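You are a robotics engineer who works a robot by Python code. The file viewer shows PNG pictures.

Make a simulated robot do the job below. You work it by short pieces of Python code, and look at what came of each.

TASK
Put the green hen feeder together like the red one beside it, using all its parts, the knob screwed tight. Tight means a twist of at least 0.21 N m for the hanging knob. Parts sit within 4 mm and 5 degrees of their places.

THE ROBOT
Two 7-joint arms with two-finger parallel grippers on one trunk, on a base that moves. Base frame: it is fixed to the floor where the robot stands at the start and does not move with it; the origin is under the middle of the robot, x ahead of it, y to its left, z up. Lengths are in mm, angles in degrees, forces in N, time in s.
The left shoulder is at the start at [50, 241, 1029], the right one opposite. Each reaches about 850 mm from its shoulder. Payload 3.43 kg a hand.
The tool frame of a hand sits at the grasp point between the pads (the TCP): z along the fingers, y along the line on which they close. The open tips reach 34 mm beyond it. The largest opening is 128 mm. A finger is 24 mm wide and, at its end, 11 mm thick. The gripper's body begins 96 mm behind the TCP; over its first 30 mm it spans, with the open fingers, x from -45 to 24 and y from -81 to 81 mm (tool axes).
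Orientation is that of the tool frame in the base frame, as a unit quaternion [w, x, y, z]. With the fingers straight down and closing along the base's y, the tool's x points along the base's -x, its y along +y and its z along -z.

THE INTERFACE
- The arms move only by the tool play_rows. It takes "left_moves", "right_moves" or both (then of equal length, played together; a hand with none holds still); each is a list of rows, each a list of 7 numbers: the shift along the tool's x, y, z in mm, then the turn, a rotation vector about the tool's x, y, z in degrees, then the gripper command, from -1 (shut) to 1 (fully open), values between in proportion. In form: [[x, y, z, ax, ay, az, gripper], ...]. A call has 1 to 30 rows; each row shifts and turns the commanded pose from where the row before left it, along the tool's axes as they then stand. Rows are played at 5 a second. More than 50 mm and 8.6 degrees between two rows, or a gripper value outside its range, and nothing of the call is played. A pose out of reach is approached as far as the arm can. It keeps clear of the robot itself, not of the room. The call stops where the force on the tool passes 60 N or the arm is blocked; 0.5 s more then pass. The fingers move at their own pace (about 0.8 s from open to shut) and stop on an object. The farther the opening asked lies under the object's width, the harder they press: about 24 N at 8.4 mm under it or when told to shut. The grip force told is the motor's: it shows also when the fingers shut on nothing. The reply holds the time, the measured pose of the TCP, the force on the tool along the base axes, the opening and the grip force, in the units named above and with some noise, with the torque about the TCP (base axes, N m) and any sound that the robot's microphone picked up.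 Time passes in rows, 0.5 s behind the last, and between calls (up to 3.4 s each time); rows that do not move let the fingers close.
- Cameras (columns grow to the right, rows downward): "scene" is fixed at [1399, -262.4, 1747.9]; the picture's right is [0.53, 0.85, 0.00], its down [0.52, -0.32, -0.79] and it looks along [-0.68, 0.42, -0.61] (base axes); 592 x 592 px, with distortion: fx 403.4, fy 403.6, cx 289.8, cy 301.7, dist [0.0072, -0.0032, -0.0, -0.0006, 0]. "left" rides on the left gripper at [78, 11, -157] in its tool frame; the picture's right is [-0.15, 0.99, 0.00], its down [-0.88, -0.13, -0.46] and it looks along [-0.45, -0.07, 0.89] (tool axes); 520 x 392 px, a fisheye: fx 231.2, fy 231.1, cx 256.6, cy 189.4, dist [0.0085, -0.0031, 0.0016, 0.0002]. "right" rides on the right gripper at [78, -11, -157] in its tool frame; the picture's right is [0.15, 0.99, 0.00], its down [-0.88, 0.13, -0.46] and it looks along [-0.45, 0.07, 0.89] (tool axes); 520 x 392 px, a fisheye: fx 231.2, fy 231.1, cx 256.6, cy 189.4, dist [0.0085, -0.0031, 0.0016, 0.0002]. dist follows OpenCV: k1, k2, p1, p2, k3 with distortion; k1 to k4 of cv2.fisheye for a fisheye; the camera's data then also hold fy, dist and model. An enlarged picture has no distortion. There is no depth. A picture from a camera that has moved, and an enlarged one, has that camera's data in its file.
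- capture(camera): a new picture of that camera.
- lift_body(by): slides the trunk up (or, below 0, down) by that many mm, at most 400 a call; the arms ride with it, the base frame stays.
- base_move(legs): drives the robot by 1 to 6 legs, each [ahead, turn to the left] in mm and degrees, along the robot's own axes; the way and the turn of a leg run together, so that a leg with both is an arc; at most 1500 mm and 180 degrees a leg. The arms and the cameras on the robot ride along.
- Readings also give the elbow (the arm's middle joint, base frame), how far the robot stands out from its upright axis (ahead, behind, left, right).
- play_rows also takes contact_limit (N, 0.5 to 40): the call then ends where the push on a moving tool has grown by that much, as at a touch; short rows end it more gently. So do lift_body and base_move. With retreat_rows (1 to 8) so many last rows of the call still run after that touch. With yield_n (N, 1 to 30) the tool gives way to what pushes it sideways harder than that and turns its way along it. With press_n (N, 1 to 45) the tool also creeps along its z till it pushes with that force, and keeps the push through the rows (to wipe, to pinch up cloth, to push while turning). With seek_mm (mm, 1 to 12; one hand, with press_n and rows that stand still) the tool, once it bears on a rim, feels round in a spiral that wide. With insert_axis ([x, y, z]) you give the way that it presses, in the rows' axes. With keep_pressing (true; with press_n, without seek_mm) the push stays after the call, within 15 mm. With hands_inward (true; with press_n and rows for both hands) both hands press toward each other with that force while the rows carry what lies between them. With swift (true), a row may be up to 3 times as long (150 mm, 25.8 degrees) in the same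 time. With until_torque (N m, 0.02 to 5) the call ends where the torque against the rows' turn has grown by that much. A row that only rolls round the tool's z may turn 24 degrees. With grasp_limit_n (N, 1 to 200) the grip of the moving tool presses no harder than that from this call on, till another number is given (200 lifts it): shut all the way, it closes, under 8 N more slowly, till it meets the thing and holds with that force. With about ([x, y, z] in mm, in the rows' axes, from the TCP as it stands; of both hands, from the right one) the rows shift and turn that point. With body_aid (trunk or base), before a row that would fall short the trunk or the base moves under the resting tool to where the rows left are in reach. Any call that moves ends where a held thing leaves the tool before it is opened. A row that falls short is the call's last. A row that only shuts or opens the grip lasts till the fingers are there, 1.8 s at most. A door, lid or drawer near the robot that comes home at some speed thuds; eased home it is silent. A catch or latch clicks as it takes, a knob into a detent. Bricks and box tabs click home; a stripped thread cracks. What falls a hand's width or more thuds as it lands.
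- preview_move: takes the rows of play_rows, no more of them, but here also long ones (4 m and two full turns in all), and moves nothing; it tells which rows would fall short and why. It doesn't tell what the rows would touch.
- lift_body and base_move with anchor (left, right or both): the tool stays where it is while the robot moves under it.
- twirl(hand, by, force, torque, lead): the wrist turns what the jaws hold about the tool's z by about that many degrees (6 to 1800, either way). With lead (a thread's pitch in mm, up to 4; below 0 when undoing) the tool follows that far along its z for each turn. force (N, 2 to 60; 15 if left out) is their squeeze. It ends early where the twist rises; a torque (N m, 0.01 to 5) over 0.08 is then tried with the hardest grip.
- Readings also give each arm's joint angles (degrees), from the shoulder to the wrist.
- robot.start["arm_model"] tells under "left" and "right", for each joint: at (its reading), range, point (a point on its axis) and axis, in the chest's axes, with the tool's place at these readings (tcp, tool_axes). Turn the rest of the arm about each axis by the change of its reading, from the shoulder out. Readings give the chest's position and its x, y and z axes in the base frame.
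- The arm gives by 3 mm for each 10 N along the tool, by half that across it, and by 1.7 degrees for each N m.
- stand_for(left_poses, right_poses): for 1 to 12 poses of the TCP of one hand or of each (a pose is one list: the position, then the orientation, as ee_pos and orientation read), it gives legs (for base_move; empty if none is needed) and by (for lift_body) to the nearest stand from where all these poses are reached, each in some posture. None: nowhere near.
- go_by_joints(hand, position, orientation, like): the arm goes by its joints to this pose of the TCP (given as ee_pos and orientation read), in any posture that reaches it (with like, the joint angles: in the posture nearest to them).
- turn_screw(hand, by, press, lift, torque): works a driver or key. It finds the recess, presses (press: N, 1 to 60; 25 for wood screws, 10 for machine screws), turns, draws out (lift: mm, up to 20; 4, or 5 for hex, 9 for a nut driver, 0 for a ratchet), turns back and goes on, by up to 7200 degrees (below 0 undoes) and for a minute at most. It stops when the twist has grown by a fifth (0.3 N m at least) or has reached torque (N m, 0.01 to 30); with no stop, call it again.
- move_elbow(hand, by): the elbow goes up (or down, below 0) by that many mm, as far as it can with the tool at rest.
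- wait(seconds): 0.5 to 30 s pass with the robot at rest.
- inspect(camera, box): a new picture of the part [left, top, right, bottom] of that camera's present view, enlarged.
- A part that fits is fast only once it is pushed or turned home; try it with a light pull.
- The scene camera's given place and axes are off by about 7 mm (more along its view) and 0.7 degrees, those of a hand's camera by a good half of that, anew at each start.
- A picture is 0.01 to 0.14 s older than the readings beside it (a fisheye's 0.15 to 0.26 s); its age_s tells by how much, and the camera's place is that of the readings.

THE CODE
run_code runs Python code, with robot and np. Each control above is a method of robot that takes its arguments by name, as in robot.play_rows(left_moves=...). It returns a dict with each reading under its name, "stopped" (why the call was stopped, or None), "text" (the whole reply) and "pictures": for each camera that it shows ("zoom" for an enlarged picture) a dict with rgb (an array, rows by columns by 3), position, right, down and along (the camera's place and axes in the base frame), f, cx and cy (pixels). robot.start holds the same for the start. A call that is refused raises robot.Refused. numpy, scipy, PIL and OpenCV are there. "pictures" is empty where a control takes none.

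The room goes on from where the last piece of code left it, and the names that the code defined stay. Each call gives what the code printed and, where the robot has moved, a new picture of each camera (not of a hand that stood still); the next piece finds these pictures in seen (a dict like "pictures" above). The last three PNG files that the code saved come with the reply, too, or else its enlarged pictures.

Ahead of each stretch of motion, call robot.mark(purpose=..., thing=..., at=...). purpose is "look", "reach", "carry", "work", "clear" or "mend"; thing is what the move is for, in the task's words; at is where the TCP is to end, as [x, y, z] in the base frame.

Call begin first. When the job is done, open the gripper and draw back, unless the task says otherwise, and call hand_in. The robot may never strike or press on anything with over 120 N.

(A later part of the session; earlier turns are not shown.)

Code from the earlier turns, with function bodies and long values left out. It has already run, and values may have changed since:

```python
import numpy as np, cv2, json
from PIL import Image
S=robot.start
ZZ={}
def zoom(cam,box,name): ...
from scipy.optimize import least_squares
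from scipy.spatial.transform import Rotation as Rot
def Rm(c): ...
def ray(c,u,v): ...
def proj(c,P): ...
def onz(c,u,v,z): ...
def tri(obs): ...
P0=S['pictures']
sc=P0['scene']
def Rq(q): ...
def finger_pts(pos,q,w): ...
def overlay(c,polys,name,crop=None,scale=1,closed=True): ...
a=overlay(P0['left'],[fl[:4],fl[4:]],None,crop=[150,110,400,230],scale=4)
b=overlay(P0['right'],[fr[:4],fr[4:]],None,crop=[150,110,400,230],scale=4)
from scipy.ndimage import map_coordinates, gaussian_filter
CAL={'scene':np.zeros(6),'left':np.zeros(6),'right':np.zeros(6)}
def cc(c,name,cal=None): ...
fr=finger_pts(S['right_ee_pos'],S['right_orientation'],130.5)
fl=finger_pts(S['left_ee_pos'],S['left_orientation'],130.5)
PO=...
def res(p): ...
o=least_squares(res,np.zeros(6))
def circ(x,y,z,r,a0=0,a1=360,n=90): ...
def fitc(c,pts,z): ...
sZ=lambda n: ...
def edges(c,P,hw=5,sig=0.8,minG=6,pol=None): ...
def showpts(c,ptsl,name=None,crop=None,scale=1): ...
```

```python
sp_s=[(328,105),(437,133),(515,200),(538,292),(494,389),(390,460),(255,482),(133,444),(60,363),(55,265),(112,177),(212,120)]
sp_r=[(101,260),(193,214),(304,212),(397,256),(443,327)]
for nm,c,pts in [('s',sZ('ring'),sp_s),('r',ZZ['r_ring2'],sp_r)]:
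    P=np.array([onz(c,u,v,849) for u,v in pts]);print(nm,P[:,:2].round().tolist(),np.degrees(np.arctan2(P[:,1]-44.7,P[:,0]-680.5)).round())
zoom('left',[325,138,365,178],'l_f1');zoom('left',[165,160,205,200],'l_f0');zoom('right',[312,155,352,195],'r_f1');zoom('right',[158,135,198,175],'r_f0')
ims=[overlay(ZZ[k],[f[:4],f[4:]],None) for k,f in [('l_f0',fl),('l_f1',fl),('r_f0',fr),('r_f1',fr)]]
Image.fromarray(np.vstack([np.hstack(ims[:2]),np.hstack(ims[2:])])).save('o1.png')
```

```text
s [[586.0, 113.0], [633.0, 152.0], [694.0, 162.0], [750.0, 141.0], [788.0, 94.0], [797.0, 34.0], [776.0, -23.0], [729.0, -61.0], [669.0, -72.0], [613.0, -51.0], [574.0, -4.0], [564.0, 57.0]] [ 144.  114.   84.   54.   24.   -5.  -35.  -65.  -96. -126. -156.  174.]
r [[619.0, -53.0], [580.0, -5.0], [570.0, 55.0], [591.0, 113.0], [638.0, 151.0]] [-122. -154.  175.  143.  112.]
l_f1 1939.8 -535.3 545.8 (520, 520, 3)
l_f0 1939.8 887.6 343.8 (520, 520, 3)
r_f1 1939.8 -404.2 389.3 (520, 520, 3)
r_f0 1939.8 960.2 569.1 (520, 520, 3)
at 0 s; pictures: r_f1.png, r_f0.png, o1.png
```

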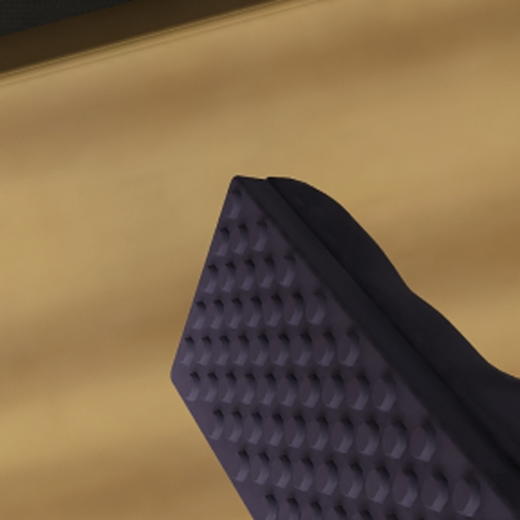

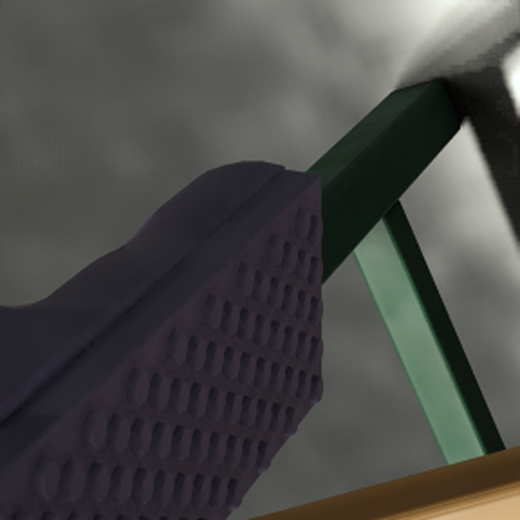

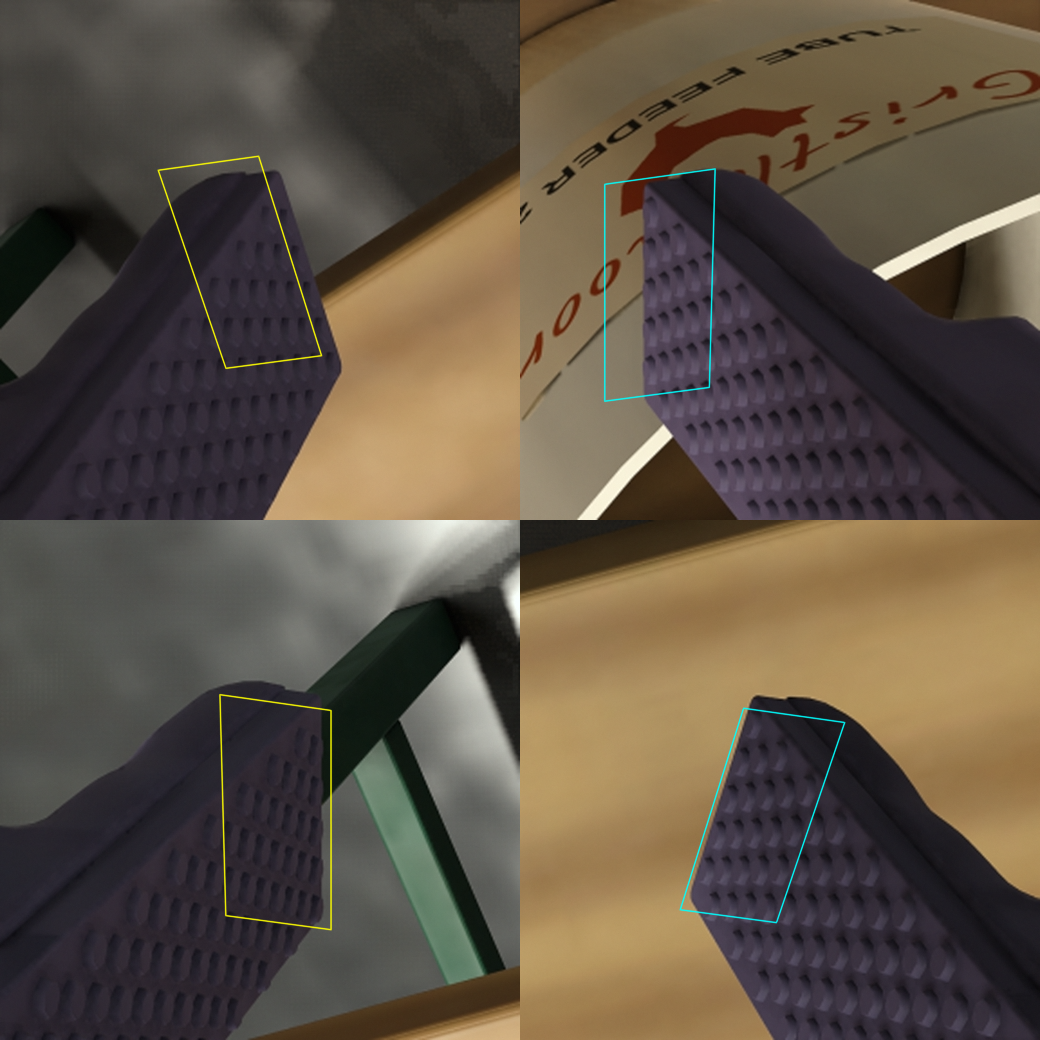

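```python
zoom('right',[455,110,520,260],'tmp')
def circ_res(c,pts,x,y,z,r):
    # pixel distance of points to the projected circle
    C=circ(x,y,z,r,0,360,721); uv=proj(c,C); out=[]
    for p in np.array(pts,float):
        d=np.linalg.norm(uv-p,axis=1); d[~np.isfinite(d)]=1e9; i=min(max(d.argmin(),1),719)
        t=uv[i+1]-uv[i-1]; t/=np.linalg.norm(t)
        out.append(t[0]*(p-uv[i])[1]-t[1]*(p-uv[i])[0])
    return np.array(out)
def line_res(c,pts,A,B):
    uv=proj(c,[A,B]);t=uv[1]-uv[0];t/=np.linalg.norm(t)
    return np.array([t[0]*(p-uv[0])[1]-t[1]*(p-uv[0])[0] for p in np.array(pts,float)])
hop_s=edges(sZ('red_top'),circ(365.7,483,1050,91.3,60,240,40),hw=5)
hop_l=np.array([(58,350),(272,181),(390,280),(100,254),(170,201),(350,205),(365,345)],float)
hop_r=np.array([(357,50),(420,74),(372,14),(480,60),(380,70)],float)
pan_s=edges(sZ('pan'),circ(575.8,656.6,897,130.1,50,230,40),hw=5)
def unpack(p): return p[0:6],p[6:12],p[12:18],p[18:]
names=['w','hw','rx','ry','rz','rr','ph','hx','hy','hz','hr','px','py','pz','prz','prr','ptz']
x0=np.array([130.5,12,680.5,44.7,849,117,144,365.7,483,1050,91.3,575.8,656.6,848,897,130,1120])
def res(p):
    cs,cl,cr,q=unpack(p);g=dict(zip(names,q));r=[]
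    cal={'scene':cs,'left':cl,'right':cr};C=lambda n,k:cc(ZZ[k],n,cal[n])
    def fp(side,i):
        s=-1 if i<4 else 1; x=-g['hw'] if i%4==0 else g['hw']
        return np.array(S[side+'_ee_pos'])+Rq(S[side+'_orientation'])@np.array([x,s*g['w']/2,34])
    for k,sd,i,uv in [('s_rh','right',0,(177.3,544)),('s_rh','right',4,(428.3,467.7)),('s_lh','left',0,(204.7,516.7)),('s_lh','left',4,(395.3,462.7))]:
        r.append((proj(C('scene',k),fp(sd,i))[0]-uv)/2)
    for k,sd,i,uv in [('l_f0','left',1,(279,171)),('l_f0','left',0,(342,370)),('l_f1','left',5,(124,184)),('l_f1','left',4,(124,402)),('r_f0','right',1,(321,175)),('r_f0','right',0,(322,399)),('r_f1','right',5,(234,176)),('r_f1','right',4,(171,376))]:
        r.append((proj(C(sd,k),fp(sd,i))[0]-uv)/3)
    a=np.radians(g['ph']-30*np.arange(12));SP=np.stack([g['rx']+g['rr']*np.cos(a),g['ry']+g['rr']*np.sin(a),g['rz']+0*a],1)
    r.append((proj(C('scene','ring'),SP)-sp_s).ravel()/2)
    r.append((proj(C('right','r_ring2'),SP[[9,10,11,0,1]])-sp_r).ravel()/2)
    h=(g['hx'],g['hy'],g['hz'],g['hr'])
    r.append(circ_res(C('scene','red_top'),hop_s,*h)/1.5); r.append(circ_res(C('left','l_hop'),hop_l,*h)/1.5); r.append(circ_res(C('right','r_pan'),hop_r,*h)/1.5)
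    r.append(circ_res(C('scene','pan'),pan_s,g['px'],g['py'],g['prz'],g['prr'])/1.5)
    r.append(circ_res(C('scene','pan'),[(340,535),(130,459),(480,507)],g['px'],g['py'],g['prz'],g['prr'])/3)
    A=[g['px'],g['py'],g['pz']];B=[g['px'],g['py'],g['ptz']]
    r.append((proj(C('scene','pan'),A)[0]-(294.5,466))/1.5);r.append((proj(C('scene','pan'),B)[0]-(369,49))/1.5)
    r.append((proj(C('right','r_pan'),A)[0]-(275,52))/1.5);r.append(line_res(C('right','r_pan'),[(510,212)],A,B)/1.5)
    r+= [cs[:3]/.45,cs[3:]/[4,4,6],cl[:3]/.3,cl[3:]/[2.3,2.3,3],cr[:3]/.3,cr[3:]/[2.3,2.3,3],[(g['w']-130)/1.5,(g['hw']-12)/.5]]
    return np.concatenate(r)
o=least_squares(res,np.concatenate([CAL['scene'],np.zeros(12),x0]),loss='soft_l1',diff_step=None,x_scale=1.0)
cs,cl,cr,q=unpack(o.x);print(cs.round(2),cl.round(2),cr.round(2));G=dict(zip(names,q));print({k:round(v,1) for k,v in G.items()});print(o.fun.round(1))
sd=np.sqrt(np.diag(np.linalg.inv(o.jac.T@o.jac)));print(dict(zip(names,sd[18:].round(1))))
CAL.update(scene=cs,left=cl,right=cr)
```

```text
tmp 121.3 259.8 259.8 (520, 520, 3)
[-0.54  0.08 -0.06 -0.3   2.95  0.05] [-0.02  0.06 -0.5  -3.06 -1.02  2.63] [ 0.19  0.08 -0.06  0.14  0.34  2.76]
{'w': np.float64(130.8), 'hw': np.float64(11.9), 'rx': np.float64(685.0), 'ry': np.float64(42.2), 'rz': np.float64(853.9), 'rr': np.float64(116.9), 'ph': np.float64(144.2), 'hx': np.float64(364.0), 'hy': np.float64(483.9), 'hz': np.float64(1048.9), 'hr': np.float64(92.1), 'px': np.float64(579.5), 'py': np.float64(651.9), 'pz': np.float64(850.4), 'prz': np.float64(899.3), 'prr': np.float64(129.0), 'ptz': np.float64(1137.3)}
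[ 0.4  0.2  0.5 -0.  -0.4  0.1  0.1 -0.3 -0.1 -0.3  0.2 -0.2 -0.1  0.2
 -0.1  0.1 -0.1  0.2 -0.  -0.8  0.2 -0.2 -0.2  0.7  0.2 -0.2  0.  -0.5
 -0.7 -0.7 -0.6 -0.3 -0.  -0.3  0.2  0.3 -0.   0.2 -0.6  0.7 -0.1  0.3
  0.2  0.1  0.4  0.3  0.   0.3  0.4 -0.1  0.1 -0.2  0.2  0.1  0.1  0.
  0.   0.5  0.3  0.2  0.2 -0.  -0.  -0.  -0.  -0.   0.  -0.1 -0.1 -0.1
 -0.1 -0.1 -0.2 -0.  -0.  -0.2  0.   0.   0.   0.   0.   0.   0.   0.
 -0.  -0.   0.1  0.1  0.  -0.  -0.1  0.  -0.   0.1  0.1  0.   0.   0.2
 -0.4 -0.6  1.3 -0.2  1.1 -0.4 -1.4 -0.1  0.5  0.3  3.1 -2.2 -0.1 -0.1
  0.1  0.   0.   0.2  0.2  0.4  0.4  0.4  0.5  0.6 -0.8 -0.6 -0.6 -0.6
 -0.5  1.1  1.2 -0.3 -0.3 -0.3 -0.1 -0.1  0.1 -0.1  0.1 -0.1 -0.1  0.
 -0.1 -0.2 -0.1 -0.2  0.4  1.1  0.3  0.3  0.1  0.   0.6  0.3 -1.2  0.2
 -0.1 -0.1  0.7  0.  -0.1  0.2 -1.7 -1.3 -0.4  0.9  0.6  0.3 -0.2  0.1
  0.1  0.9  0.5 -0.2]
{'w': np.float64(0.7), 'hw': np.float64(0.1), 'rx': np.float64(1.4), 'ry': np.float64(0.9), 'rz': np.float64(1.5), 'rr': np.float64(0.4), 'ph': np.float64(0.2), 'hx': np.float64(0.7), 'hy': np.float64(0.9), 'hz': np.float64(0.9), 'hr': np.float64(0.4), 'px': np.float64(1.7), 'py': np.float64(2.1), 'pz': np.float64(2.3), 'prz': np.float64(2.0), 'prr': np.float64(0.7), 'ptz': np.float64(1.7)}
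at 0 s; pictures: tmp.png
```

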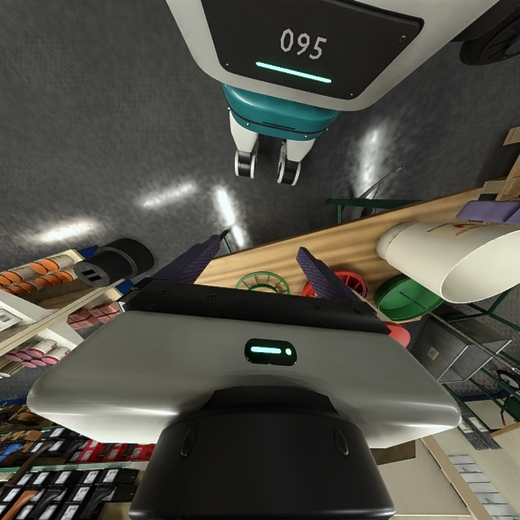

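```python
ZT=847
scc=cc(sc,'scene')
def fit_rz(c,pts,x,y,z0,r0):
    o=least_squares(lambda p:circ_res(c,pts,x,y,p[0],p[1]),[z0,r0],diff_step=1e-4);return o.x.round(1),o.fun.round(1)
def zat(c,u,v,x,y):
    d=ray(c,u,v);t=np.dot(np.array([x,y])-c['position'][:2],d[:2])/np.dot(d[:2],d[:2]);P=c['position']+t*d
    return round(P[2],1),round(float(np.linalg.norm(P[:2]-[x,y])),1)
print('table',[onz(scc,u/2,v/2,ZT)[:2].round().tolist() for u,v in [(187,888),(570,572),(700,538),(912,608),(835,790),(625,1180),(590,1180)]])
print('table L',onz(cc(P0['left'],'left'),397,63,ZT))
print('cone base',fitc(sZ('cone'),[(221,172),(461,205),(355,273),(260,110),(430,253),(260,238)],ZT+2))
print('lid',fitc(sZ('lid'),[(48,280),(285,59),(541,295),(300,526),(120,120),(465,128),(480,445),(110,438)],ZT+12))
zoom('scene',[370,343,400,373],'cone_top');zoom('scene',[343,400,373,430],'knob');zoom('scene',[305,252,337,284],'red_knob');zoom('scene',[382,225,412,255],'rodtip');zoom('scene',[297,455,327,485],'lid_top')
ims=[ZZ[k]['rgb'] for k in ['cone_top','knob','red_knob','rodtip']]
Image.fromarray(np.vstack([np.hstack(ims[:2]),np.hstack(ims[2:])])).save('o1.png')
```

```text
table [[628.0, -370.0], [284.0, 402.0], [320.0, 696.0], [715.0, 876.0], [946.0, 440.0], [1179.0, -78.0], [1162.0, -106.0]]
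table L [175.29542639 631.91028148 847.        ]
cone base (array([824.4, 418.2,  60.3]), array([-0.4,  0. ,  0.6,  0.3, -0.5, -0.1]))
lid (array([994.1,  44.7,  96.1]), array([ 0.1, -0.5,  0.4,  0.8, -0.2,  0.8, -1.4,  0. ]))
cone_top 6317.3 -1195.0 -585.0 (592, 592, 3)
knob 6317.3 -771.6 -1476.9 (592, 592, 3)
red_knob 6317.3 -192.5 822.9 (592, 592, 3)
rodtip 6317.3 -1382.9 1261.8 (592, 592, 3)
lid_top 6317.3 -52.2 -2335.9 (592, 592, 3)
at 0 s; pictures: rodtip.png, lid_top.png, o1.png
```

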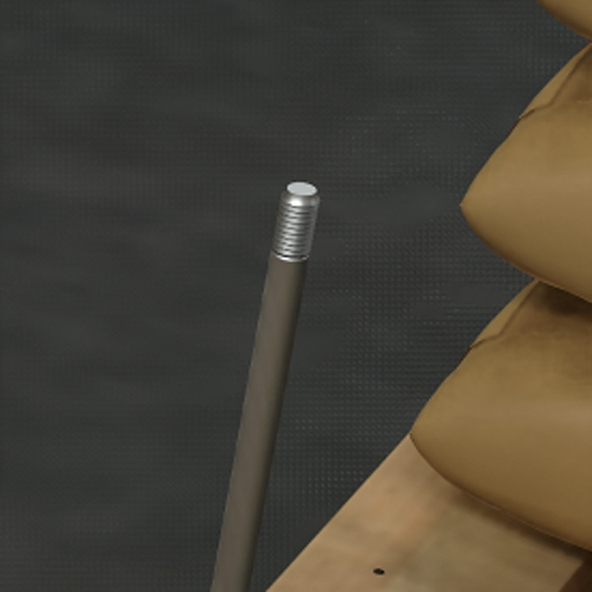

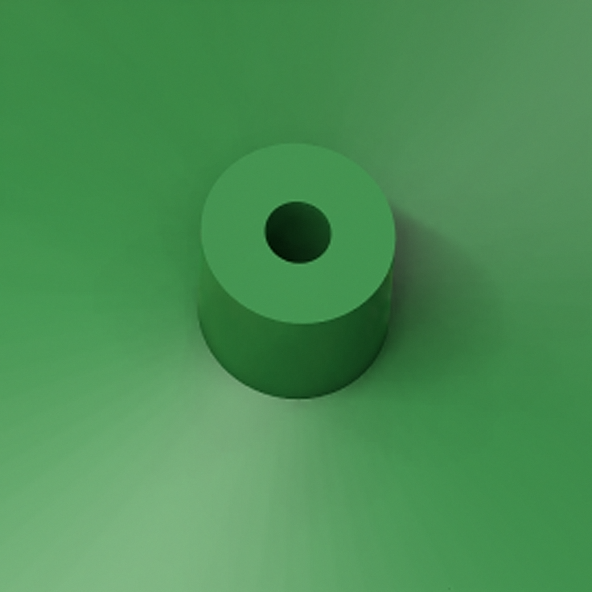

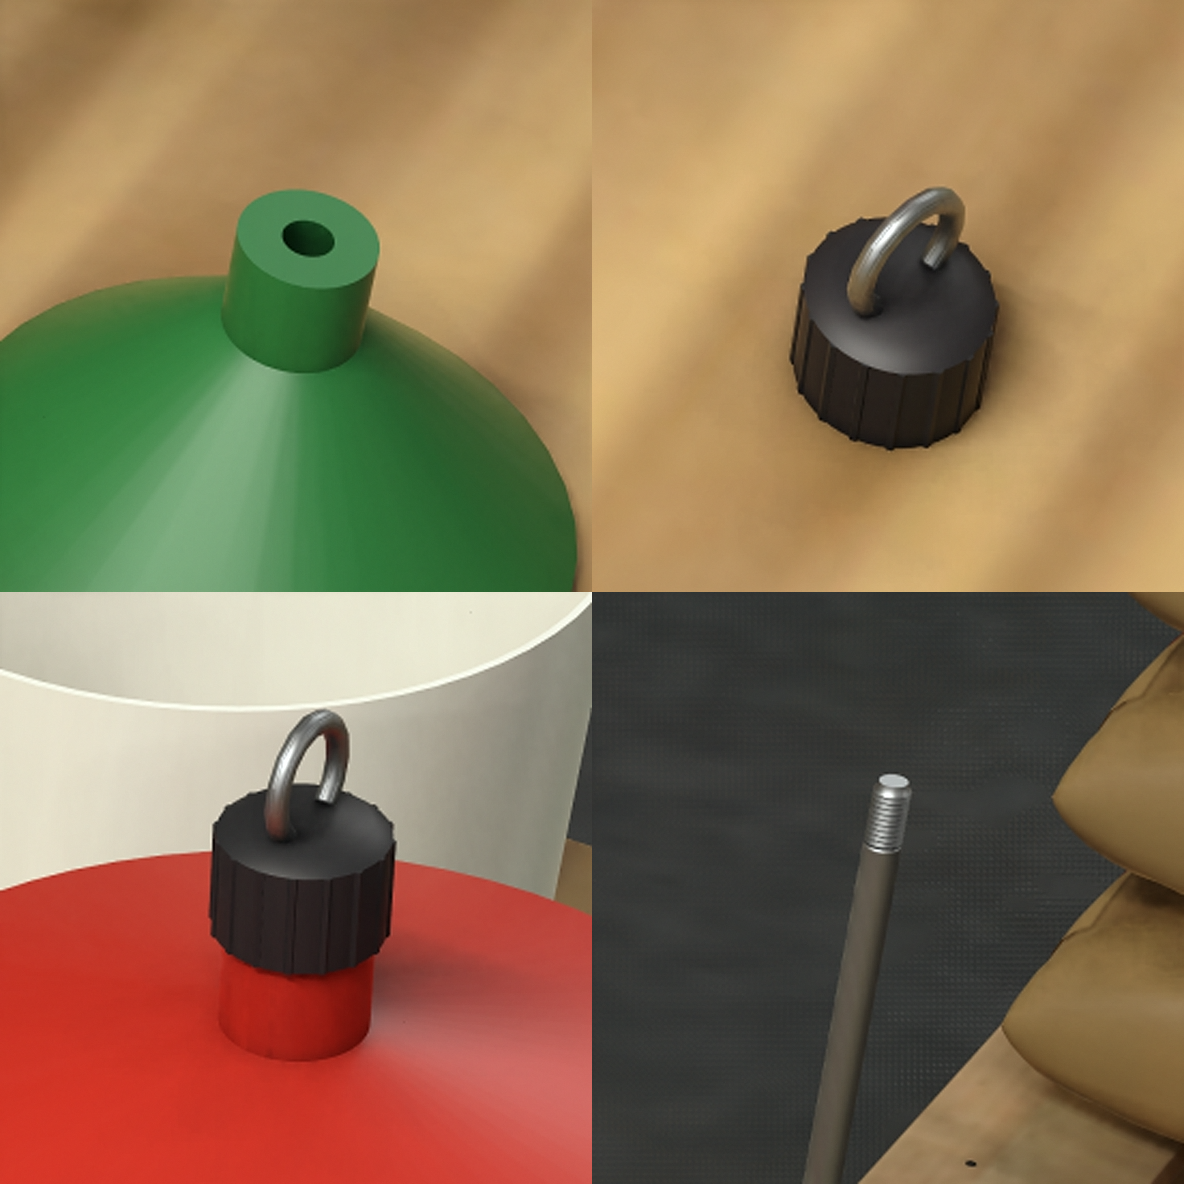

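```python
c=sZ('cone_top');zc=zat(c,308,238,824.4,418.2);print('cone top',zc)
print(' boss',fitc(c,[(237,232),(300,189),(380,248),(318,288)],zc[0]),' hole',fitc(c,[(282,236),(306,220),(335,241),(311,256)],zc[0]),'boss bottom',fit_rz(c,[(222,320),(300,373),(255,362),(350,358)],824.4,418.2,zc[0]-20,13))
c=sZ('lid_top');zl=zat(c,298,232,994.1,44.7);print('lid top',zl)
print(' boss',fitc(c,[(201,232),(295,143),(396,236),(300,324)],zl[0]),' hole',fitc(c,[(265,231),(297,201),(332,234),(299,263)],zl[0]),'boss bottom',fit_rz(c,[(199,320),(297,399),(230,374),(365,374)],994.1,44.7,zl[0]-20,14))
print(' lid skirt',fit_rz(sZ('lid'),[(300,540),(130,470),(450,482)],994.1,44.7,847,96))
c=sZ('knob');kb=fitc(c,[(200,355),(300,447),(240,425),(385,405),(350,440)],ZT);print('knob base',kb)
print(' top',fit_rz(c,[(212,280),(406,305),(305,373),(240,348),(375,355),(240,231)],*kb[0][:2],867,16),'hook top',zat(c,335,190,*kb[0][:2]))
print(' hook feet',onz(c,272,308,870).round(1),onz(c,340,262,872).round(1))
c=sZ('red_low');rr=fitc(c,[(43,300),(526,315),(290,466),(110,192),(470,213)],G['prz']);print('red rim',rr);RX,RY=rr[0][:2]
print(' red base',fit_rz(c,[(285,508),(180,487),(400,487)],RX,RY,847,105))
print(' rim lower',fit_rz(c,[(290,480),(130,435),(450,435),(50,345)],RX,RY,890,129))
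print(' collar top',fit_rz(c,[(285,356),(145,292),(422,305),(200,341),(370,341)],RX,RY,920,76))
print(' collar bot',fit_rz(c,[(285,385),(152,325),(412,338),(230,377),(335,379)],RX,RY,905,76))
print(' neck bot',fit_rz(c,[(285,415),(165,355),(400,365),(230,406),(340,406)],RX,RY,880,70))
print(' cone bot',fit_rz(c,[(270,436),(180,385),(385,390),(215,420),(340,426)],RX,RY,850,60))
c=sZ('red_top')
print(' lid rim top',fit_rz(c,[(75,380),(466,388),(275,491),(200,275),(360,285),(130,455),(420,455)],RX,RY,1080,96))
print(' lid rim bot',fit_rz(c,[(275,508),(140,477),(410,477)],RX,RY,1070,96))
c=sZ('red_knob')
print(' boss bot',fit_rz(c,[(220,425),(295,469),(371,430)],RX,RY,1100,14),'knob bot',fit_rz(c,[(212,330),(300,383),(390,340)],RX,RY,1120,16),'knob top',fit_rz(c,[(213,237),(303,287),(395,242)],RX,RY,1140,16),'hook',zat(c,320,118,RX,RY))
c=sZ('rodtip');print('rod tip',zat(c,301.5,189,G['px'],G['py']),zat(c,289,257,G['px'],G['py']),'dia',39/6317*np.linalg.norm(c['position']-[G['px'],G['py'],1130]))
c=sZ('ring')
print('ring outer',fit_rz(c,[(30,315),(310,93),(556,275),(100,170),(480,148),(280,499)],G['rx'],G['ry'],851,126))
print('ring inner',fit_rz(c,[(55,310),(310,108),(530,280),(280,480)],G['rx'],G['ry'],851,116))
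print('collar top outer',fit_rz(c,[(129,255),(300,119),(452,230),(280,365)],G['rx'],G['ry'],880,76))
print('collar top inner',fit_rz(c,[(138,255),(300,126),(443,230),(280,357)],G['rx'],G['ry'],880,72))
print('collar bot outer',fit_rz(c,[(280,396),(200,375),(380,368)],G['rx'],G['ry'],860,76))
c=sZ('pan')
print('pan floor',fit_rz(c,[(122,440),(300,368),(472,490),(200,375),(400,402)],G['px'],G['py'],850,100))
print('pan ledge',fit_rz(c,[(107,400),(280,305),(507,440),(420,335)],G['px'],G['py'],890,115))
```

```text
cone top (np.float64(917.3), 0.5)
 boss (array([824.8, 418.6,  13.1]), array([-0.,  0., -0.,  0.]))  hole (array([824.8, 418.6,   4.8]), array([ 0., -0.,  0., -0.])) boss bottom (array([894.5,  12.7]), array([-2.1, -0.4, -0.4,  2.8]))
lid top (np.float64(900.5), 0.2)
 boss (array([994.3,  44.9,  14.1]), array([-0.,  0., -0.,  0.]))  hole (array([994.2,  45. ,   4.8]), array([-0.,  0., -0.,  0.])) boss bottom (array([880. ,  13.9]), array([-0.8, -0.5, -1. ,  2.3]))
 lid skirt (array([831.1,  89.1]), array([-0.4,  1.7, -1.2]))
knob base (array([922.5, 243.5,  16.2]), array([ 0.1, -0. , -0.1, -0.1,  0.2]))
 top (array([866.9,  16.2]), array([-1. ,  1.1, -0.1,  3.3, -3.2,  0.3])) hook top (np.float64(894.8), 1.7)
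 hook feet [923.3 234.8 870. ] [923.1 249.4 872. ]
red rim (array([614.5, 325.3, 129.8]), array([ 0. ,  0.1, -0.1, -0. , -0.1]))
 red base (array([854.4, 115. ]), array([-0.1,  0.2, -0.1]))
 rim lower (array([889.6, 128.4]), array([ 2.2,  0. , -3.2,  1.2]))
 collar top (array([926.8,  80.1]), array([-1.2,  1. , -1. ,  3.6, -2.5]))
 collar bot (array([905.5,  77.6]), array([ 0.3,  0.7, -0.6,  1.1, -1.4]))
 neck bot (array([875.5,  68.2]), array([ 0.4, -1. ,  0.9,  0.7, -1.1]))
 cone bot (array([851.8,  60.1]), array([ 0.3, -1.8,  1.4,  0.5, -0.4]))
 lid rim top (array([1079.6,   96.7]), array([-1.6,  0.8,  0.2, -0.1,  0.6,  1.2, -0.7]))
 lid rim bot (array([1068.7,   95.7]), array([-0.3,  0.7, -0.4]))
 boss bot (array([1103.1,   14. ]), array([-4.1,  0.4,  3.8])) knob bot (array([1123.1,   16.3]), array([-4.4, -0.3,  4.6])) knob top (array([1143.8,   16.5]), array([-2.5,  0.3,  2.4])) hook (np.float64(1169.0), 2.2)
rod tip (np.float64(1137.6), 0.3) (np.float64(1121.9), 0.4) dia 8.489177318948208
ring outer (array([853.3, 125.3]), array([ 1.1,  0.6,  1.2,  1.5, -3.8, -0.9]))
ring inner (array([853.1, 114.1]), array([-0.1,  1.2, -1.7,  1.1]))
collar top outer (array([884.3,  76.3]), array([-0.5,  0.3,  0.2,  0.2]))
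collar top inner (array([884.1,  71.9]), array([-0.1, -0.2,  0.4, -0.2]))
collar bot outer (array([854.4,  69.9]), array([ 0.2,  0.2, -0.4]))
pan floor (array([850.7, 106.8]), array([ 1.8,  1.5, -1.8,  1.1, -2.2]))
pan ledge (array([892.4, 119.5]), array([ 1.2, -1.2, -1.5,  1.8]))
at 0 s; pictures: none, as the robot has not moved
```

```python
A0=np.array([628.,-370.]);nT=np.array([.911,.412]);nT/=np.linalg.norm(nT);tT=np.array([-nT[1],nT[0]])
def uv_(P): P=np.array(P,float);return np.round([np.dot(P[:2]-A0,nT),np.dot(P[:2]-A0,tT)]+list(P[2:]))
def xy_(u,v): return A0+u*nT+v*tT
rh=cc(ZZ['r_hop'],'right')
for a,b in [((403,39),(340,275)),((361,98),(357,381)),((222,69),(57,466))]:
    print('screen',tri([(rh,*a),(sZ('s_rh'),*b)]))
L0=cc(P0['left'],'left');R0=cc(P0['right'],'right')
print('kneeR',tri([(L0,133,105),(R0,232,48)]),'kneeL',tri([(L0,193,90),(R0,302,60)]))
zoom('scene',[100,250,260,410],'legs');zoom('left',[60,0,240,125],'l_legs');zoom('scene',[370,200,592,422],'shelf')
print('pallet',[uv_(onz(scc,u,v,130)) for u,v in [(393,262),(448,280),(412,245)]])
for u0 in [640,660,680,700]:
    out=[]
    for u,v in [(421,385),(425,365),(492,241),(380,527),(540,62),(437,400)]:
        d=ray(scc,u,v);t=(u0-uv_(scc['position'])[0])/np.dot(d[:2],nT);out.append(uv_(scc['position']+t*d).tolist())
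    print(u0,out)
print(uv_(scc['position']))
```

```text
screen (array([ 147.07042911,   89.75260975, 1069.21826911]), [0.22129579524882198, 0.2212957952488493])
screen (array([ 151.96454054,   93.91965712, 1003.08762641]), [7.268661554948863, 7.268661554948953])
screen (array([ 153.71871737,  -94.70794392, 1002.68520803]), [2.028094972071726, 2.028094972071974])
kneeR (array([ 185.48860589, -128.51480571,  413.94061975]), [8.570386711727517, 8.57038671172751]) kneeL (array([190.72069519, 123.96002027, 401.80124861]), [6.501214657775007, 6.501214657775053])
legs 1494.1 701.6 191.3 (592, 592, 3)
l_legs 251.1 538.3 538.3 (520, 520, 3)
shelf 1077.1 -213.9 271.1 (592, 592, 3)
pallet [array([ -84., 2424.,  130.]), array([ 340., 2410.,  130.]), array([ -59., 2762.,  130.])]
640 [[640.0, 511.0, 989.0], [640.0, 487.0, 1079.0], [640.0, 1105.0, 1119.0], [640.0, 500.0, 266.0], [640.0, 840.0, 1642.0], [640.0, 1034.0, 406.0]]
660 [[660.0, 376.0, 1129.0], [660.0, 356.0, 1202.0], [660.0, 860.0, 1235.0], [660.0, 366.0, 540.0], [660.0, 643.0, 1661.0], [660.0, 801.0, 654.0]]
680 [[680.0, 240.0, 1269.0], [680.0, 225.0, 1326.0], [680.0, 614.0, 1351.0], [680.0, 233.0, 814.0], [680.0, 447.0, 1680.0], [680.0, 569.0, 902.0]]
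700 [[700.0, 104.0, 1409.0], [700.0, 94.0, 1449.0], [700.0, 368.0, 1467.0], [700.0, 99.0, 1088.0], [700.0, 250.0, 1699.0], [700.0, 337.0, 1150.0]]
[ 748. -221. 1746.]
at 0 s; pictures: legs.png, l_legs.png, shelf.png
```

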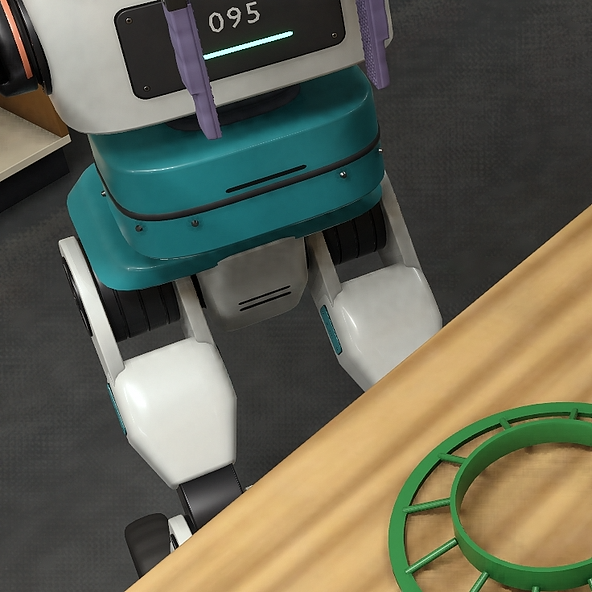

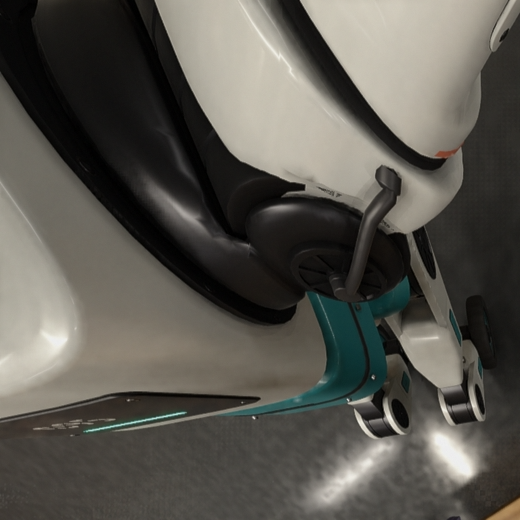

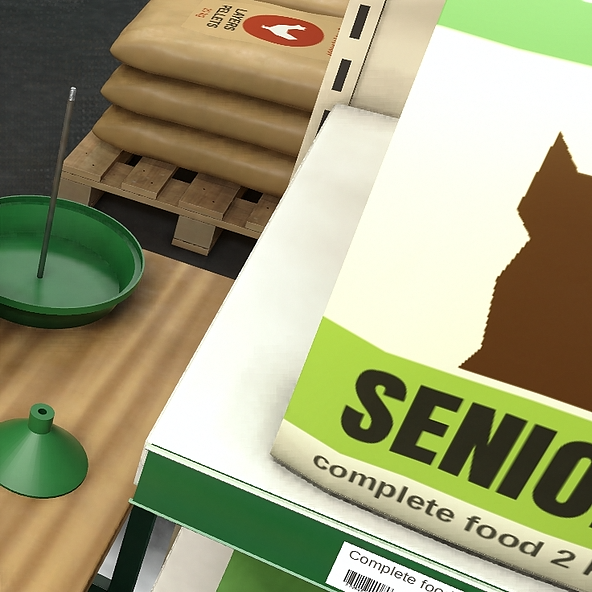

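```python
def mirror(c):
    d=dict(c);M=np.array([1,-1,1.])
    for k in ['position','right','down','along']: d[k]=c[k]*M
    return d
lg=sZ('legs');lm=mirror(lg)
for nm,a,b in [('bolt',(194,222),(343,174)),('sidebolt',(103,193),(381,150)),('thigh top',(124,364),(415,266)),('thigh in',(213,340),(335,287)),('skirt in',(218,262),(303,237))]:
    print(nm,tri([(lg,*a),(lm,*b)]))
ll=cc(ZZ['l_legs'],'left')
print(tri([(lg,343,174),(ll,374,377)]))
print('can',tri([(L0,369,24),(R0,441,68)]),'leg foot',tri([(L0,303,80),(R0,368,93)]))
print(uv_(tri([(L0,369,24),(R0,441,68)])[0]),uv_(tri([(L0,303,80),(R0,368,93)])[0]))
print('wheelL',onz(ll,490,335,100),'wheelR',onz(lg,128,530,190), 'skirt',[onz(lg,u,v,790).round() for u,v in [(68,200),(95,265),(140,290)]],[onz(lg,u,v,740).round() for u,v in [(62,243),(90,330)]])
AM=S['arm_model']
def fk(side,q):
    m=AM[side];R=np.eye(3);t=np.zeros(3);pts=[];axs=[]
    for i in range(7):
        p=R@np.array(m['point'][i])+t;a=R@np.array(m['axis'][i]);a/=np.linalg.norm(a)
        pts.append(p);axs.append(a)
        Ri=Rot.from_rotvec(a*np.radians(q[i]-m['at'][i])).as_matrix()
        R=Ri@R;t=Ri@(t-p)+p
    return R@np.array(m['tcp'])+t,R@np.array(m['tool_axes']).T,np.array(pts),np.array(axs)
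for s in ['left','right']:
    p,R,pts,axs=fk(s,[0]*7);print(s,p.round(),R.round(2),pts.round(),axs.round(2))
```

```text
bolt (array([128.4635207 , -78.37077873, 822.32454734]), [0.36984016017152804, 0.36984016017160265])
sidebolt (array([  55.69909366, -142.86345102,  812.02760918]), [22.815173878679467, 22.815173878679467])
thigh top (array([  21.07873635, -173.62508931,  583.93283783]), [3.897396433831086, 3.8973964338307807])
thigh in (array([ 18.42066508, -75.34710854, 581.84287624]), [4.923784975408042, 4.923784975408108])
skirt in (array([ 21.34752207, -48.55443122, 679.88863984]), [2.143849295890623, 2.1438492958906052])
(array([ 99.54717383,  96.19958944, 790.78619424]), [11.786266944030189, 11.786266944030219])
can (array([-32.39465416, 909.28765334, 230.00321976]), [4.45970228964716, 4.459702289647165]) leg foot (array([231.03690515, 604.37900908,   4.19617805]), [7.743242151300158, 7.74324215130024])
[ -75. 1438.  230.] [  40. 1051.    4.]
wheelL [-76.60017794 221.23688089 100.        ] wheelR [-127.97175884 -222.10719575  190.        ] skirt [array([ -25., -174.,  790.]), array([ 100., -177.,  790.]), array([ 163., -149.,  790.])] [array([ -24., -193.,  740.]), array([ 134., -202.,  740.])]
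left [  50.  241. -846.] [[-1.  0.  0.]
 [ 0.  1. -0.]
 [-0. -0. -1.]] [[  50.  177.    0.]
 [  50.  241.    0.]
 [  50.  241.  -93.]
 [  70.  241. -310.]
 [  50.  241. -406.]
 [  50.  241. -610.]
 [  50.  241. -665.]] [[ 0. -1.  0.]
 [ 1.  0.  0.]
 [-0. -0.  1.]
 [-0. -1. -0.]
 [-0. -0.  1.]
 [-0. -1. -0.]
 [-0.  0.  1.]]
right [  50. -241. -846.] [[-1. -0.  0.]
 [-0.  1. -0.]
 [-0. -0. -1.]] [[  50. -177.    0.]
 [  50. -241.    0.]
 [  50. -241.  -93.]
 [  70. -241. -310.]
 [  50. -241. -406.]
 [  50. -241. -610.]
 [  50. -241. -665.]] [[ 0. -1.  0.]
 [-1.  0. -0.]
 [ 0. -0. -1.]
 [ 0. -1. -0.]
 [ 0.  0. -1.]
 [ 0. -1.  0.]
 [ 0. -0. -1.]]
at 0 s; pictures: none, as the robot has not moved
```

```python
def fk_fast(side,q):
    m=AMn[side];R=np.eye(3);t=np.zeros(3);pts=np.zeros((7,3));axs=np.zeros((7,3))
    for i in range(7):
        p=R@m['point'][i]+t;a=R@m['axis'][i]
        pts[i]=p;axs[i]=a
        th=np.radians(q[i]-m['at'][i]);K=np.array([[0,-a[2],a[1]],[a[2],0,-a[0]],[-a[1],a[0],0]])
        Ri=np.eye(3)+np.sin(th)*K+(1-np.cos(th))*K@K
        R=Ri@R;t=Ri@(t-p)+p
    return R@m['tcp']+t,R@m['tool_axes'].T,pts,axs
AMn={s:{k:np.array(v,float) for k,v in AM[s].items()} for s in AM}
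for s in AMn: AMn[s]['axis']/=np.linalg.norm(AMn[s]['axis'],axis=1)[:,None]
def Rz(d): return Rot.from_euler('z',d,degrees=True).as_matrix()
RD=np.diag([-1.,1,-1])
def TR(az,tilt=0,roll=0):
    """fingers lean forward (toward azimuth az, base frame) by tilt; camera on the near/low side; roll about tool x"""
    return Rz(az)@RD@Rot.from_euler('y',-tilt,degrees=True).as_matrix()@Rot.from_euler('x',roll,degrees=True).as_matrix()
print(TR(0,45).round(2))
def ik(side,chest,Rc,P,R,q0,it=40):
    q=np.array(q0,float);lo,hi=AMn[side]['range'].T
    Pl=Rc.T@(np.array(P)-chest);Rl=Rc.T@R
    for k in range(it):
        p,Rr,pts,axs=fk_fast(side,q)
        e=np.concatenate([Pl-p,300*Rot.from_matrix(Rl@Rr.T).as_rotvec()])
        if np.linalg.norm(e)<0.3: break
        J=np.vstack([np.cross(axs,p-pts).T,300*axs.T])
        w=np.clip(np.minimum(q-lo,hi-q)/15,0.05,1)
        JW=J*w
        n=np.linalg.norm(e); e=e*min(1,80/n)
        dq=w*(JW.T@np.linalg.solve(JW@JW.T+100*np.eye(6),e))
        q=np.clip(q+np.degrees(dq),lo,hi)
    return q,np.linalg.norm(e)
# obstacles: vertical cylinders (x,y,r,z0,z1)
OB={'red':[(614.5,325.3,130,847,900),(614.5,325.3,97,900,1100),(614.5,325.3,17,1100,1170)],
    'hopper':[(364,484,92,847,1049)],'pan':[(579.5,651.9,130,847,899)],'rod':[(579.5,651.9,4,847,1138)]}
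def cyl_d(P,c):
    dr=np.hypot(P[:,0]-c[0],P[:,1]-c[1])-c[2];dz=np.maximum(P[:,2]-c[4],c[3]-P[:,2])
    return np.where((dr<0)&(dz<0),np.maximum(dr,dz),np.hypot(np.maximum(dr,0),np.maximum(dz,0)))
def boxpts(x,y,z,n=(5,11,4)):
    return np.array([[a,b,c] for a in np.linspace(*x,n[0]) for b in np.linspace(*y,n[1]) for c in np.linspace(*z,n[2])])
BODY=np.vstack([boxpts((-30,30),(-85,85),(-160,-96),(5,21,4)),boxpts((-48,-20),(-20,20),(-145,-96),(3,7,4))])
def arm_spheres(side,chest,Rc,q,w=60):
    p,R,pts,axs=fk_fast(side,q);T=lambda X:np.atleast_2d(X)@Rc.T+chest
    sh,el,wr=pts[1],pts[3],pts[5];out=[]
    out.append(('upper',T(np.linspace(sh,el,8)),62));out.append(('fore',T(np.linspace(el,wr,10)),52))
    out.append(('wrist',T(np.linspace(wr,p-R[:,2]*160,4)),50))
    out.append(('body',T(BODY@R.T+p),0));out.append(('cam',T(p+R@[78,-11 if side=='right' else 11,-165]),28))
    F=np.vstack([boxpts((-12,12),(s*w/2,s*(w/2+16)),(-96,34),(3,2,10)) for s in(-1,1)]);out.append(('fing',T(F@R.T+p),0))
    return out
def clear(side,chest,Rc,q,obs,w=60):
    best={}
    for nm,P,r in arm_spheres(side,chest,Rc,q,w):
        for k in obs:
            d=min(cyl_d(P,c).min() for c in OB[k])-r
            if k not in best or d<best[k][0]: best[k]=(round(d),nm)
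        u=(P[:,:2]-A0)@nT
        d=(675-u).min()-r
        if 'shelf' not in best or d<best['shelf'][0]: best['shelf']=(round(d),nm)
    return best
HN=np.degrees(np.arctan2(nT[1],nT[0]));print(HN)
def stance(u,v,al,lift): return np.array([*xy_(u,v),1029.7+lift]),Rz(HN+al)
def follow(side,chest,Rc,q,poses):
    p,R,_,_=fk_fast(side,q);p=Rc@p+chest;R=Rc@R;errs=[]
    for P,R2 in poses:
        rv=Rot.from_matrix(R2@R.T).as_rotvec();n=int(max(np.linalg.norm(P-p)/50,np.linalg.norm(rv)/.15))+1
        for s in np.arange(1,n+1)/n:
            q,e=ik(side,chest,Rc,p+(P-p)*s,Rot.from_rotvec(rv*s).as_matrix()@R,q,it=12)
        p,R=np.array(P,float),R2
    return q,e
PAN=np.array([579.5,651.9]);CONE=np.array([824.7,418.5]);RING=np.array([685,42.2]);HOP=np.array([364,484.]);LID=np.array([994.2,44.9]);KNOB=np.array([922.8,243.])
def dirv(a): return np.array([np.cos(np.radians(a)),np.sin(np.radians(a)),0])
def P3(xy,z): return np.array([xy[0],xy[1],z],float)
def evalst(u,v,al,lift):
    chest,Rc=stance(u,v,al,lift);q=np.array(S['right_joint angles'],float)
    sh=chest+Rc@[50,-241,0];print('shoulder',uv_(sh))
    az=lambda X:np.degrees(np.arctan2(X[1]-sh[1],X[0]-sh[0]))
    seq=[]
    R=TR(HN+55,45);seq.append(('cone',P3(CONE,910)-R[:,2]*22,R,['red','hopper','rod']))
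    a=HN+50;R=TR(a,45);seq.append(('cone_hi',P3(PAN,1220)-R[:,2]*22,R,['red','hopper']));seq.append(('cone_put',P3(PAN,913)-R[:,2]*22,R,['red','hopper','pan','rod']))
    R=TR(az(RING)+30,40);seq.append(('ring',P3(RING,875)+R[:,1]*74-R[:,2]*20,R,['red']))
    R=TR(HN+35,40);seq.append(('ring_put',P3(PAN,920)-R[:,1]*74-R[:,2]*20,R,['red','hopper','rod']))
    R=TR(HN+135,0);seq.append(('hop',P3(HOP,1040)+R[:,1]*90,R,['red']))
    seq.append(('hop_hi',P3(PAN,1350)+R[:,1]*90,R,['red']))
    R=TR(az(LID),35);seq.append(('lid',P3(LID,893)-R[:,2]*22,R,['red']))
    R=TR(az(PAN),35);seq.append(('lid_hi',P3(PAN,1200)-R[:,2]*22,R,['red']))
    R=TR(az(KNOB)+20,0);seq.append(('knob',P3(KNOB,883),R,['red']))
    R=TR(az(PAN),0);seq.append(('knob_hi',P3(PAN,1190),R,['red']))
    for nm,P,R,ob in seq:
        q,e=follow('right',chest,Rc,q,[(P,R)])
        el=Rc@fk_fast('right',q)[2][3]+chest
        print(' %-9s e=%.0f'%(nm,e),q.round(),'el',uv_(el),clear('right',chest,Rc,q,ob))
for st in [(-230,690,50,170),(-230,620,50,170),(-230,660,65,170)]:
    print(st);evalst(*st)
```

```text
[[-0.71  0.    0.71]
 [ 0.    1.    0.  ]
 [-0.71  0.   -0.71]]
24.334874295632808
(-230, 690, 50, 170)
shoulder [ -13.  573. 1200.]
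 cone      e=63 [ -66.   69.   54.  106. -107.   34. -172.] el [ 160.  320. 1150.] {'red': (-34, 'body'), 'hopper': (226, 'upper'), 'rod': (261, 'fing'), 'shelf': (131, 'fing')}
 cone_hi   e=0 [ -65.  122.   96.  102. -103.   82. -135.] el [ 286.  539. 1278.] {'red': (66, 'upper'), 'hopper': (220, 'fing'), 'shelf': (252, 'fing')}
 cone_put  e=0 [ -66.  128.   38.  111. -147.   40.  -85.] el [ 290.  567. 1268.] {'red': (-23, 'fore'), 'hopper': (12, 'body'), 'pan': (-3, 'fing'), 'rod': (26, 'fing'), 'shelf': (252, 'fing')}
 ring      e=49 [ -65.   -8.   56.  144. -155.   59. -144.] el [-210.  377. 1060.] {'red': (50, 'body'), 'shelf': (412, 'fing')}
 ring_put  e=0 [ -60.  125.   35.  110. -133.   46.  -88.] el [ 286.  542. 1278.] {'red': (-18, 'fore'), 'hopper': (54, 'body'), 'rod': (24, 'fing'), 'shelf': (214, 'fing')}
 hop       e=0 [ -65.  140.   83.  135.  -70.   84. -172.] el [ 275.  628. 1302.] {'red': (59, 'upper'), 'shelf': (338, 'upper')}
 hop_hi    e=80 [ -60.  143.  113.   74.  -70.  115. -172.] el [ 261.  630. 1336.] {'red': (87, 'upper'), 'shelf': (348, 'body')}
 lid       e=0 [ -64.   52.   70.   83. -131.   63. -132.] el [  82.  289. 1116.] {'red': (153, 'upper'), 'shelf': (131, 'fing')}
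 lid_hi    e=0 [ -64.  129.   93.   93.  -98.   89. -133.] el [ 283.  572. 1293.] {'red': (62, 'upper'), 'shelf': (254, 'fing')}
 knob      e=0 [ -65.   89.   47.   56.  -80.   75. -172.] el [ 234.  385. 1192.] {'red': (99, 'upper'), 'shelf': (102, 'fore')}
 knob_hi   e=37 [ -66.  147.   88.   49.  -81.  109. -154.] el [ 263.  665. 1309.] {'red': (67, 'upper'), 'shelf': (207, 'body')}
(-230, 620, 50, 170)
shoulder [ -13.  503. 1200.]
 cone      e=26 [ -66.   79.   50.  103. -104.   30. -172.] el [ 200.  279. 1170.] {'red': (-12, 'body'), 'hopper': (276, 'body'), 'rod': (277, 'fing'), 'shelf': (129, 'fing')}
 cone_hi   e=0 [ -66.  134.   93.   90. -105.   78. -134.] el [ 281.  531. 1296.] {'red': (89, 'upper'), 'hopper': (220, 'fing'), 'shelf': (252, 'fing')}
 cone_put  e=0 [ -66.  145.   35.  100. -140.   35.  -78.] el [ 273.  583. 1291.] {'red': (-7, 'fore'), 'hopper': (12, 'body'), 'pan': (-3, 'fing'), 'rod': (26, 'fing'), 'shelf': (252, 'fing')}
 ring      e=80 [ -64.  -12.   46.  144. -160.   56. -154.] el [-225.  329. 1054.] {'red': (73, 'body'), 'shelf': (444, 'fing')}
 ring_put  e=0 [ -66.  138.   39.   99. -126.   45.  -86.] el [ 283.  546. 1283.] {'red': (-16, 'fore'), 'hopper': (54, 'body'), 'rod': (24, 'fing'), 'shelf': (214, 'fing')}
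 hop       e=30 [ -66.  147.   82.  123.  -72.   83. -172.] el [ 263.  596. 1307.] {'red': (73, 'upper'), 'shelf': (350, 'upper')}
 hop_hi    e=80 [ -62.  147.  112.   67.  -76.  115. -172.] el [ 255.  584. 1335.] {'red': (100, 'upper'), 'shelf': (333, 'body')}
 lid       e=0 [ -66.   53.   67.   93. -132.   65. -126.] el [  84.  219. 1122.] {'red': (180, 'upper'), 'shelf': (134, 'fing')}
 lid_hi    e=0 [ -66.  140.   92.   80.  -98.   84. -139.] el [ 275.  559. 1302.] {'red': (80, 'upper'), 'shelf': (252, 'fing')}
 knob      e=0 [ -66.   95.   45.   62.  -78.   73. -169.] el [ 250.  338. 1203.] {'red': (132, 'body'), 'shelf': (102, 'fore')}
 knob_hi   e=80 [ -66.  147.   85.   45.  -79.  103. -157.] el [ 263.  596. 1308.] {'red': (74, 'upper'), 'shelf': (186, 'body')}
(-230, 660, 65, 170)
shoulder [  10.  603. 1200.]
 cone      e=80 [ -66.   46.   65.  112. -110.   42. -172.] el [ 147.  340. 1110.] {'red': (-36, 'body'), 'hopper': (196, 'upper'), 'rod': (248, 'fing'), 'shelf': (130, 'fing')}
 cone_hi   e=0 [ -65.  105.  101.  110. -106.   91. -134.] el [ 314.  560. 1246.] {'red': (27, 'upper'), 'hopper': (195, 'upper'), 'shelf': (252, 'fing')}
 cone_put  e=0 [ -65.  101.   41.  120. -148.   50.  -97.] el [ 314.  541. 1217.] {'red': (-44, 'fore'), 'hopper': (12, 'body'), 'pan': (-3, 'fing'), 'rod': (26, 'fing'), 'shelf': (252, 'fing')}
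 ring      e=39 [ -66.  -23.   63.  144. -156.   59. -139.] el [-196.  409. 1073.] {'red': (34, 'body'), 'shelf': (397, 'fing')}
 ring_put  e=0 [ -64.   94.   46.  119. -138.   60. -100.] el [ 306.  509. 1204.] {'red': (-47, 'fore'), 'hopper': (54, 'body'), 'rod': (24, 'fing'), 'shelf': (214, 'fing')}
 hop       e=0 [ -64.  126.   83.  142.  -69.   87. -164.] el [ 302.  663. 1285.] {'red': (37, 'upper'), 'shelf': (311, 'upper')}
 hop_hi    e=80 [ -49.  128.  100.   78.  -65.  115. -172.] el [ 285.  645. 1337.] {'red': (75, 'upper'), 'shelf': (328, 'upper')}
 lid       e=0 [ 152.  146.  -82.   83. -164.   84. -164.] el [131. 418. 982.] {'red': (82, 'upper'), 'shelf': (129, 'fing')}
 lid_hi    e=0 [ 165.   57. -147.  102.  -83.   74. -128.] el [ 267.  552. 1366.] {'red': (109, 'upper'), 'shelf': (254, 'fing')}
 knob      e=0 [ 135.  120. -112.   62. -117.   96. -172.] el [ 223.  403. 1096.] {'red': (55, 'upper'), 'shelf': (102, 'fore')}
 knob_hi   e=0 [ 141.   38. -147.   58.  -48.   96. -156.] el [ 247.  683. 1384.] {'red': (113, 'upper'), 'shelf': (218, 'body')}
at 0 s; pictures: none, as the robot has not moved
```

```python
def swivel(side,pts):
    sh,el,wr=pts[1],pts[3],pts[5];a=(wr-sh)/np.linalg.norm(wr-sh)
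    o=np.cross([0,0,1.],a);o/=np.linalg.norm(o);up=np.cross(a,o)
    if side=='right': o=-o
    return np.degrees(np.arctan2((el-sh)@up,(el-sh)@o))
def ik_sw(side,chest,Rc,P,R,sw,seeds=None,lim=True):
    Pl=Rc.T@(np.array(P)-chest);Rl=Rc.T@R;lo,hi=AMn[side]['range'].T
    def f(q):
        p,Rr,pts,_=fk_fast(side,q)
        return np.concatenate([Pl-p,300*Rot.from_matrix(Rl@Rr.T).as_rotvec(),[(swivel(side,pts)-sw)*2]])
    sg=1 if side=='left' else -1;best=None
    for q0 in seeds or [[90,40,-70*sg*-1*-1,90,50*sg,80,0],[90,40,70,90,-50,80,0],[90,40,-70,90,-50,80,-90],[90,40,-70,90,50,80,90],S[side+'_joint angles']]:
        o=least_squares(f,np.clip(q0,lo+.1,hi-.1),bounds=(lo,hi),max_nfev=40)
        if best is None or o.cost<best.cost: best=o
        if o.cost<0.5: break
    return best.x,np.sqrt(2*best.cost)
def arm_spheres(side,chest,Rc,q,w=50):
    p,R,pts,axs=fk_fast(side,q);T=lambda X:np.atleast_2d(X)@Rc.T+chest
    sh,el,wr=pts[1],pts[3],pts[5];out=[]
    out.append(('upper',T(np.linspace(sh,el,8)),70));out.append(('fore',T(np.linspace(el,wr,12)),45))
    out.append(('wrist',T(np.linspace(wr,p-R[:,2]*170,4)),45))
    out.append(('body',T(BODY@R.T+p),0));out.append(('cam',T(p+R@[78,-11 if side=='right' else 11,-165]),28))
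    return out
def chk(side,st,nm,P,R,obs,sws=(-20,0,25,50)):
    chest,Rc=st
    for sw in sws:
        q,e=ik_sw(side,chest,Rc,P,R,sw)
        print(' %-9s sw%3d e=%.0f'%(nm,sw,e),q.round().astype(int),clear(side,chest,Rc,q,obs))
st0=(np.array([0,0,1229.7]),np.eye(3))
for ang in (99.2,129.2):
    az=ang-90;P=P3(RING,892.7)+72.9*dirv(ang)-11*dirv(az)
    chk('left',st0,'ring%d'%ang,P,TR(az,35),['red','hopper'],(0,30))
stL=stance(-195,715,-17,200);print(uv_(stL[0]+stL[1]@[50,241,0]))
az=HN-25;chk('left',stL,'ringput',P3(PAN,938)+72.9*dirv(az+90)-11*dirv(az),TR(az,35),['red','hopper','rod'],(0,30))
R=TR(HN-72,35);chk('left',stL,'cone',P3(CONE,910)-22*R[:,2],R,['red','hopper','rod'])
R=TR(HN-55,35);chk('left',stL,'conehi',P3(PAN,1220)-22*R[:,2],R,['red','hopper','rod'],(0,30))
chk('left',stL,'coneput',P3(PAN,913)-22*R[:,2],R,['red','hopper','rod'],(0,30))
```

```text
ring99    sw  0 e=0 [ 76  18 -95  70  46 -64  75] {'red': (37, 'body'), 'hopper': (62, 'upper'), 'shelf': (452, 'body')}
 ring99    sw 30 e=0 [  93   12 -124   70   64  -50   87] {'red': (37, 'body'), 'hopper': (141, 'upper'), 'shelf': (452, 'body')}
 ring129   sw  0 e=0 [  77    4  -97   59 -133   83  -77] {'red': (100, 'body'), 'hopper': (115, 'upper'), 'shelf': (490, 'body')}
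 ring129   sw 30 e=0 [  90   -1 -123   59 -109   70  -69] {'red': (100, 'body'), 'hopper': (175, 'upper'), 'shelf': (490, 'body')}
[ -77.  931. 1230.]
 ringput   sw  0 e=0 [ -20   81    8  107 -108   47 -169] {'red': (227, 'body'), 'hopper': (88, 'body'), 'rod': (38, 'body'), 'shelf': (269, 'body')}
 ringput   sw 30 e=0 [-21 104  -9 107  82 -23  20] {'red': (227, 'body'), 'hopper': (88, 'body'), 'rod': (38, 'body'), 'shelf': (269, 'body')}
 cone      sw-20 e=0 [ 70  25 -68  51 -92  59 143] {'red': (36, 'body'), 'hopper': (25, 'upper'), 'rod': (41, 'fore'), 'shelf': (103, 'body')}
 cone      sw  0 e=0 [ 79  26 -90  51 -73  51 141] {'red': (36, 'body'), 'hopper': (64, 'upper'), 'rod': (37, 'fore'), 'shelf': (103, 'body')}
 cone      sw 25 e=0 [  90   24 -117   51  -46   41  134] {'red': (36, 'body'), 'hopper': (104, 'upper'), 'rod': (48, 'fore'), 'shelf': (103, 'body')}
 cone      sw 50 e=0 [  99   17 -143   51  -11   36  118] {'red': (36, 'body'), 'hopper': (120, 'upper'), 'rod': (72, 'fore'), 'shelf': (103, 'body')}
 conehi    sw  0 e=0 [ -7 108  28  95 -55  76 156] {'red': (309, 'body'), 'hopper': (137, 'upper'), 'rod': (184, 'body'), 'shelf': (253, 'body')}
 conehi    sw 30 e=0 [  3 130  -2  95 -28  61 138] {'red': (309, 'body'), 'hopper': (137, 'upper'), 'rod': (184, 'body'), 'shelf': (253, 'body')}
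 coneput   sw  0 e=0 [  2  81 -14 104 -85  49 151] {'red': (202, 'body'), 'hopper': (77, 'body'), 'rod': (24, 'body'), 'shelf': (253, 'body')}
 coneput   sw 30 e=0 [-35 105   5 104 -57  27 138] {'red': (202, 'body'), 'hopper': (77, 'body'), 'rod': (24, 'body'), 'shelf': (253, 'body')}
at 0 s; pictures: none, as the robot has not moved
```

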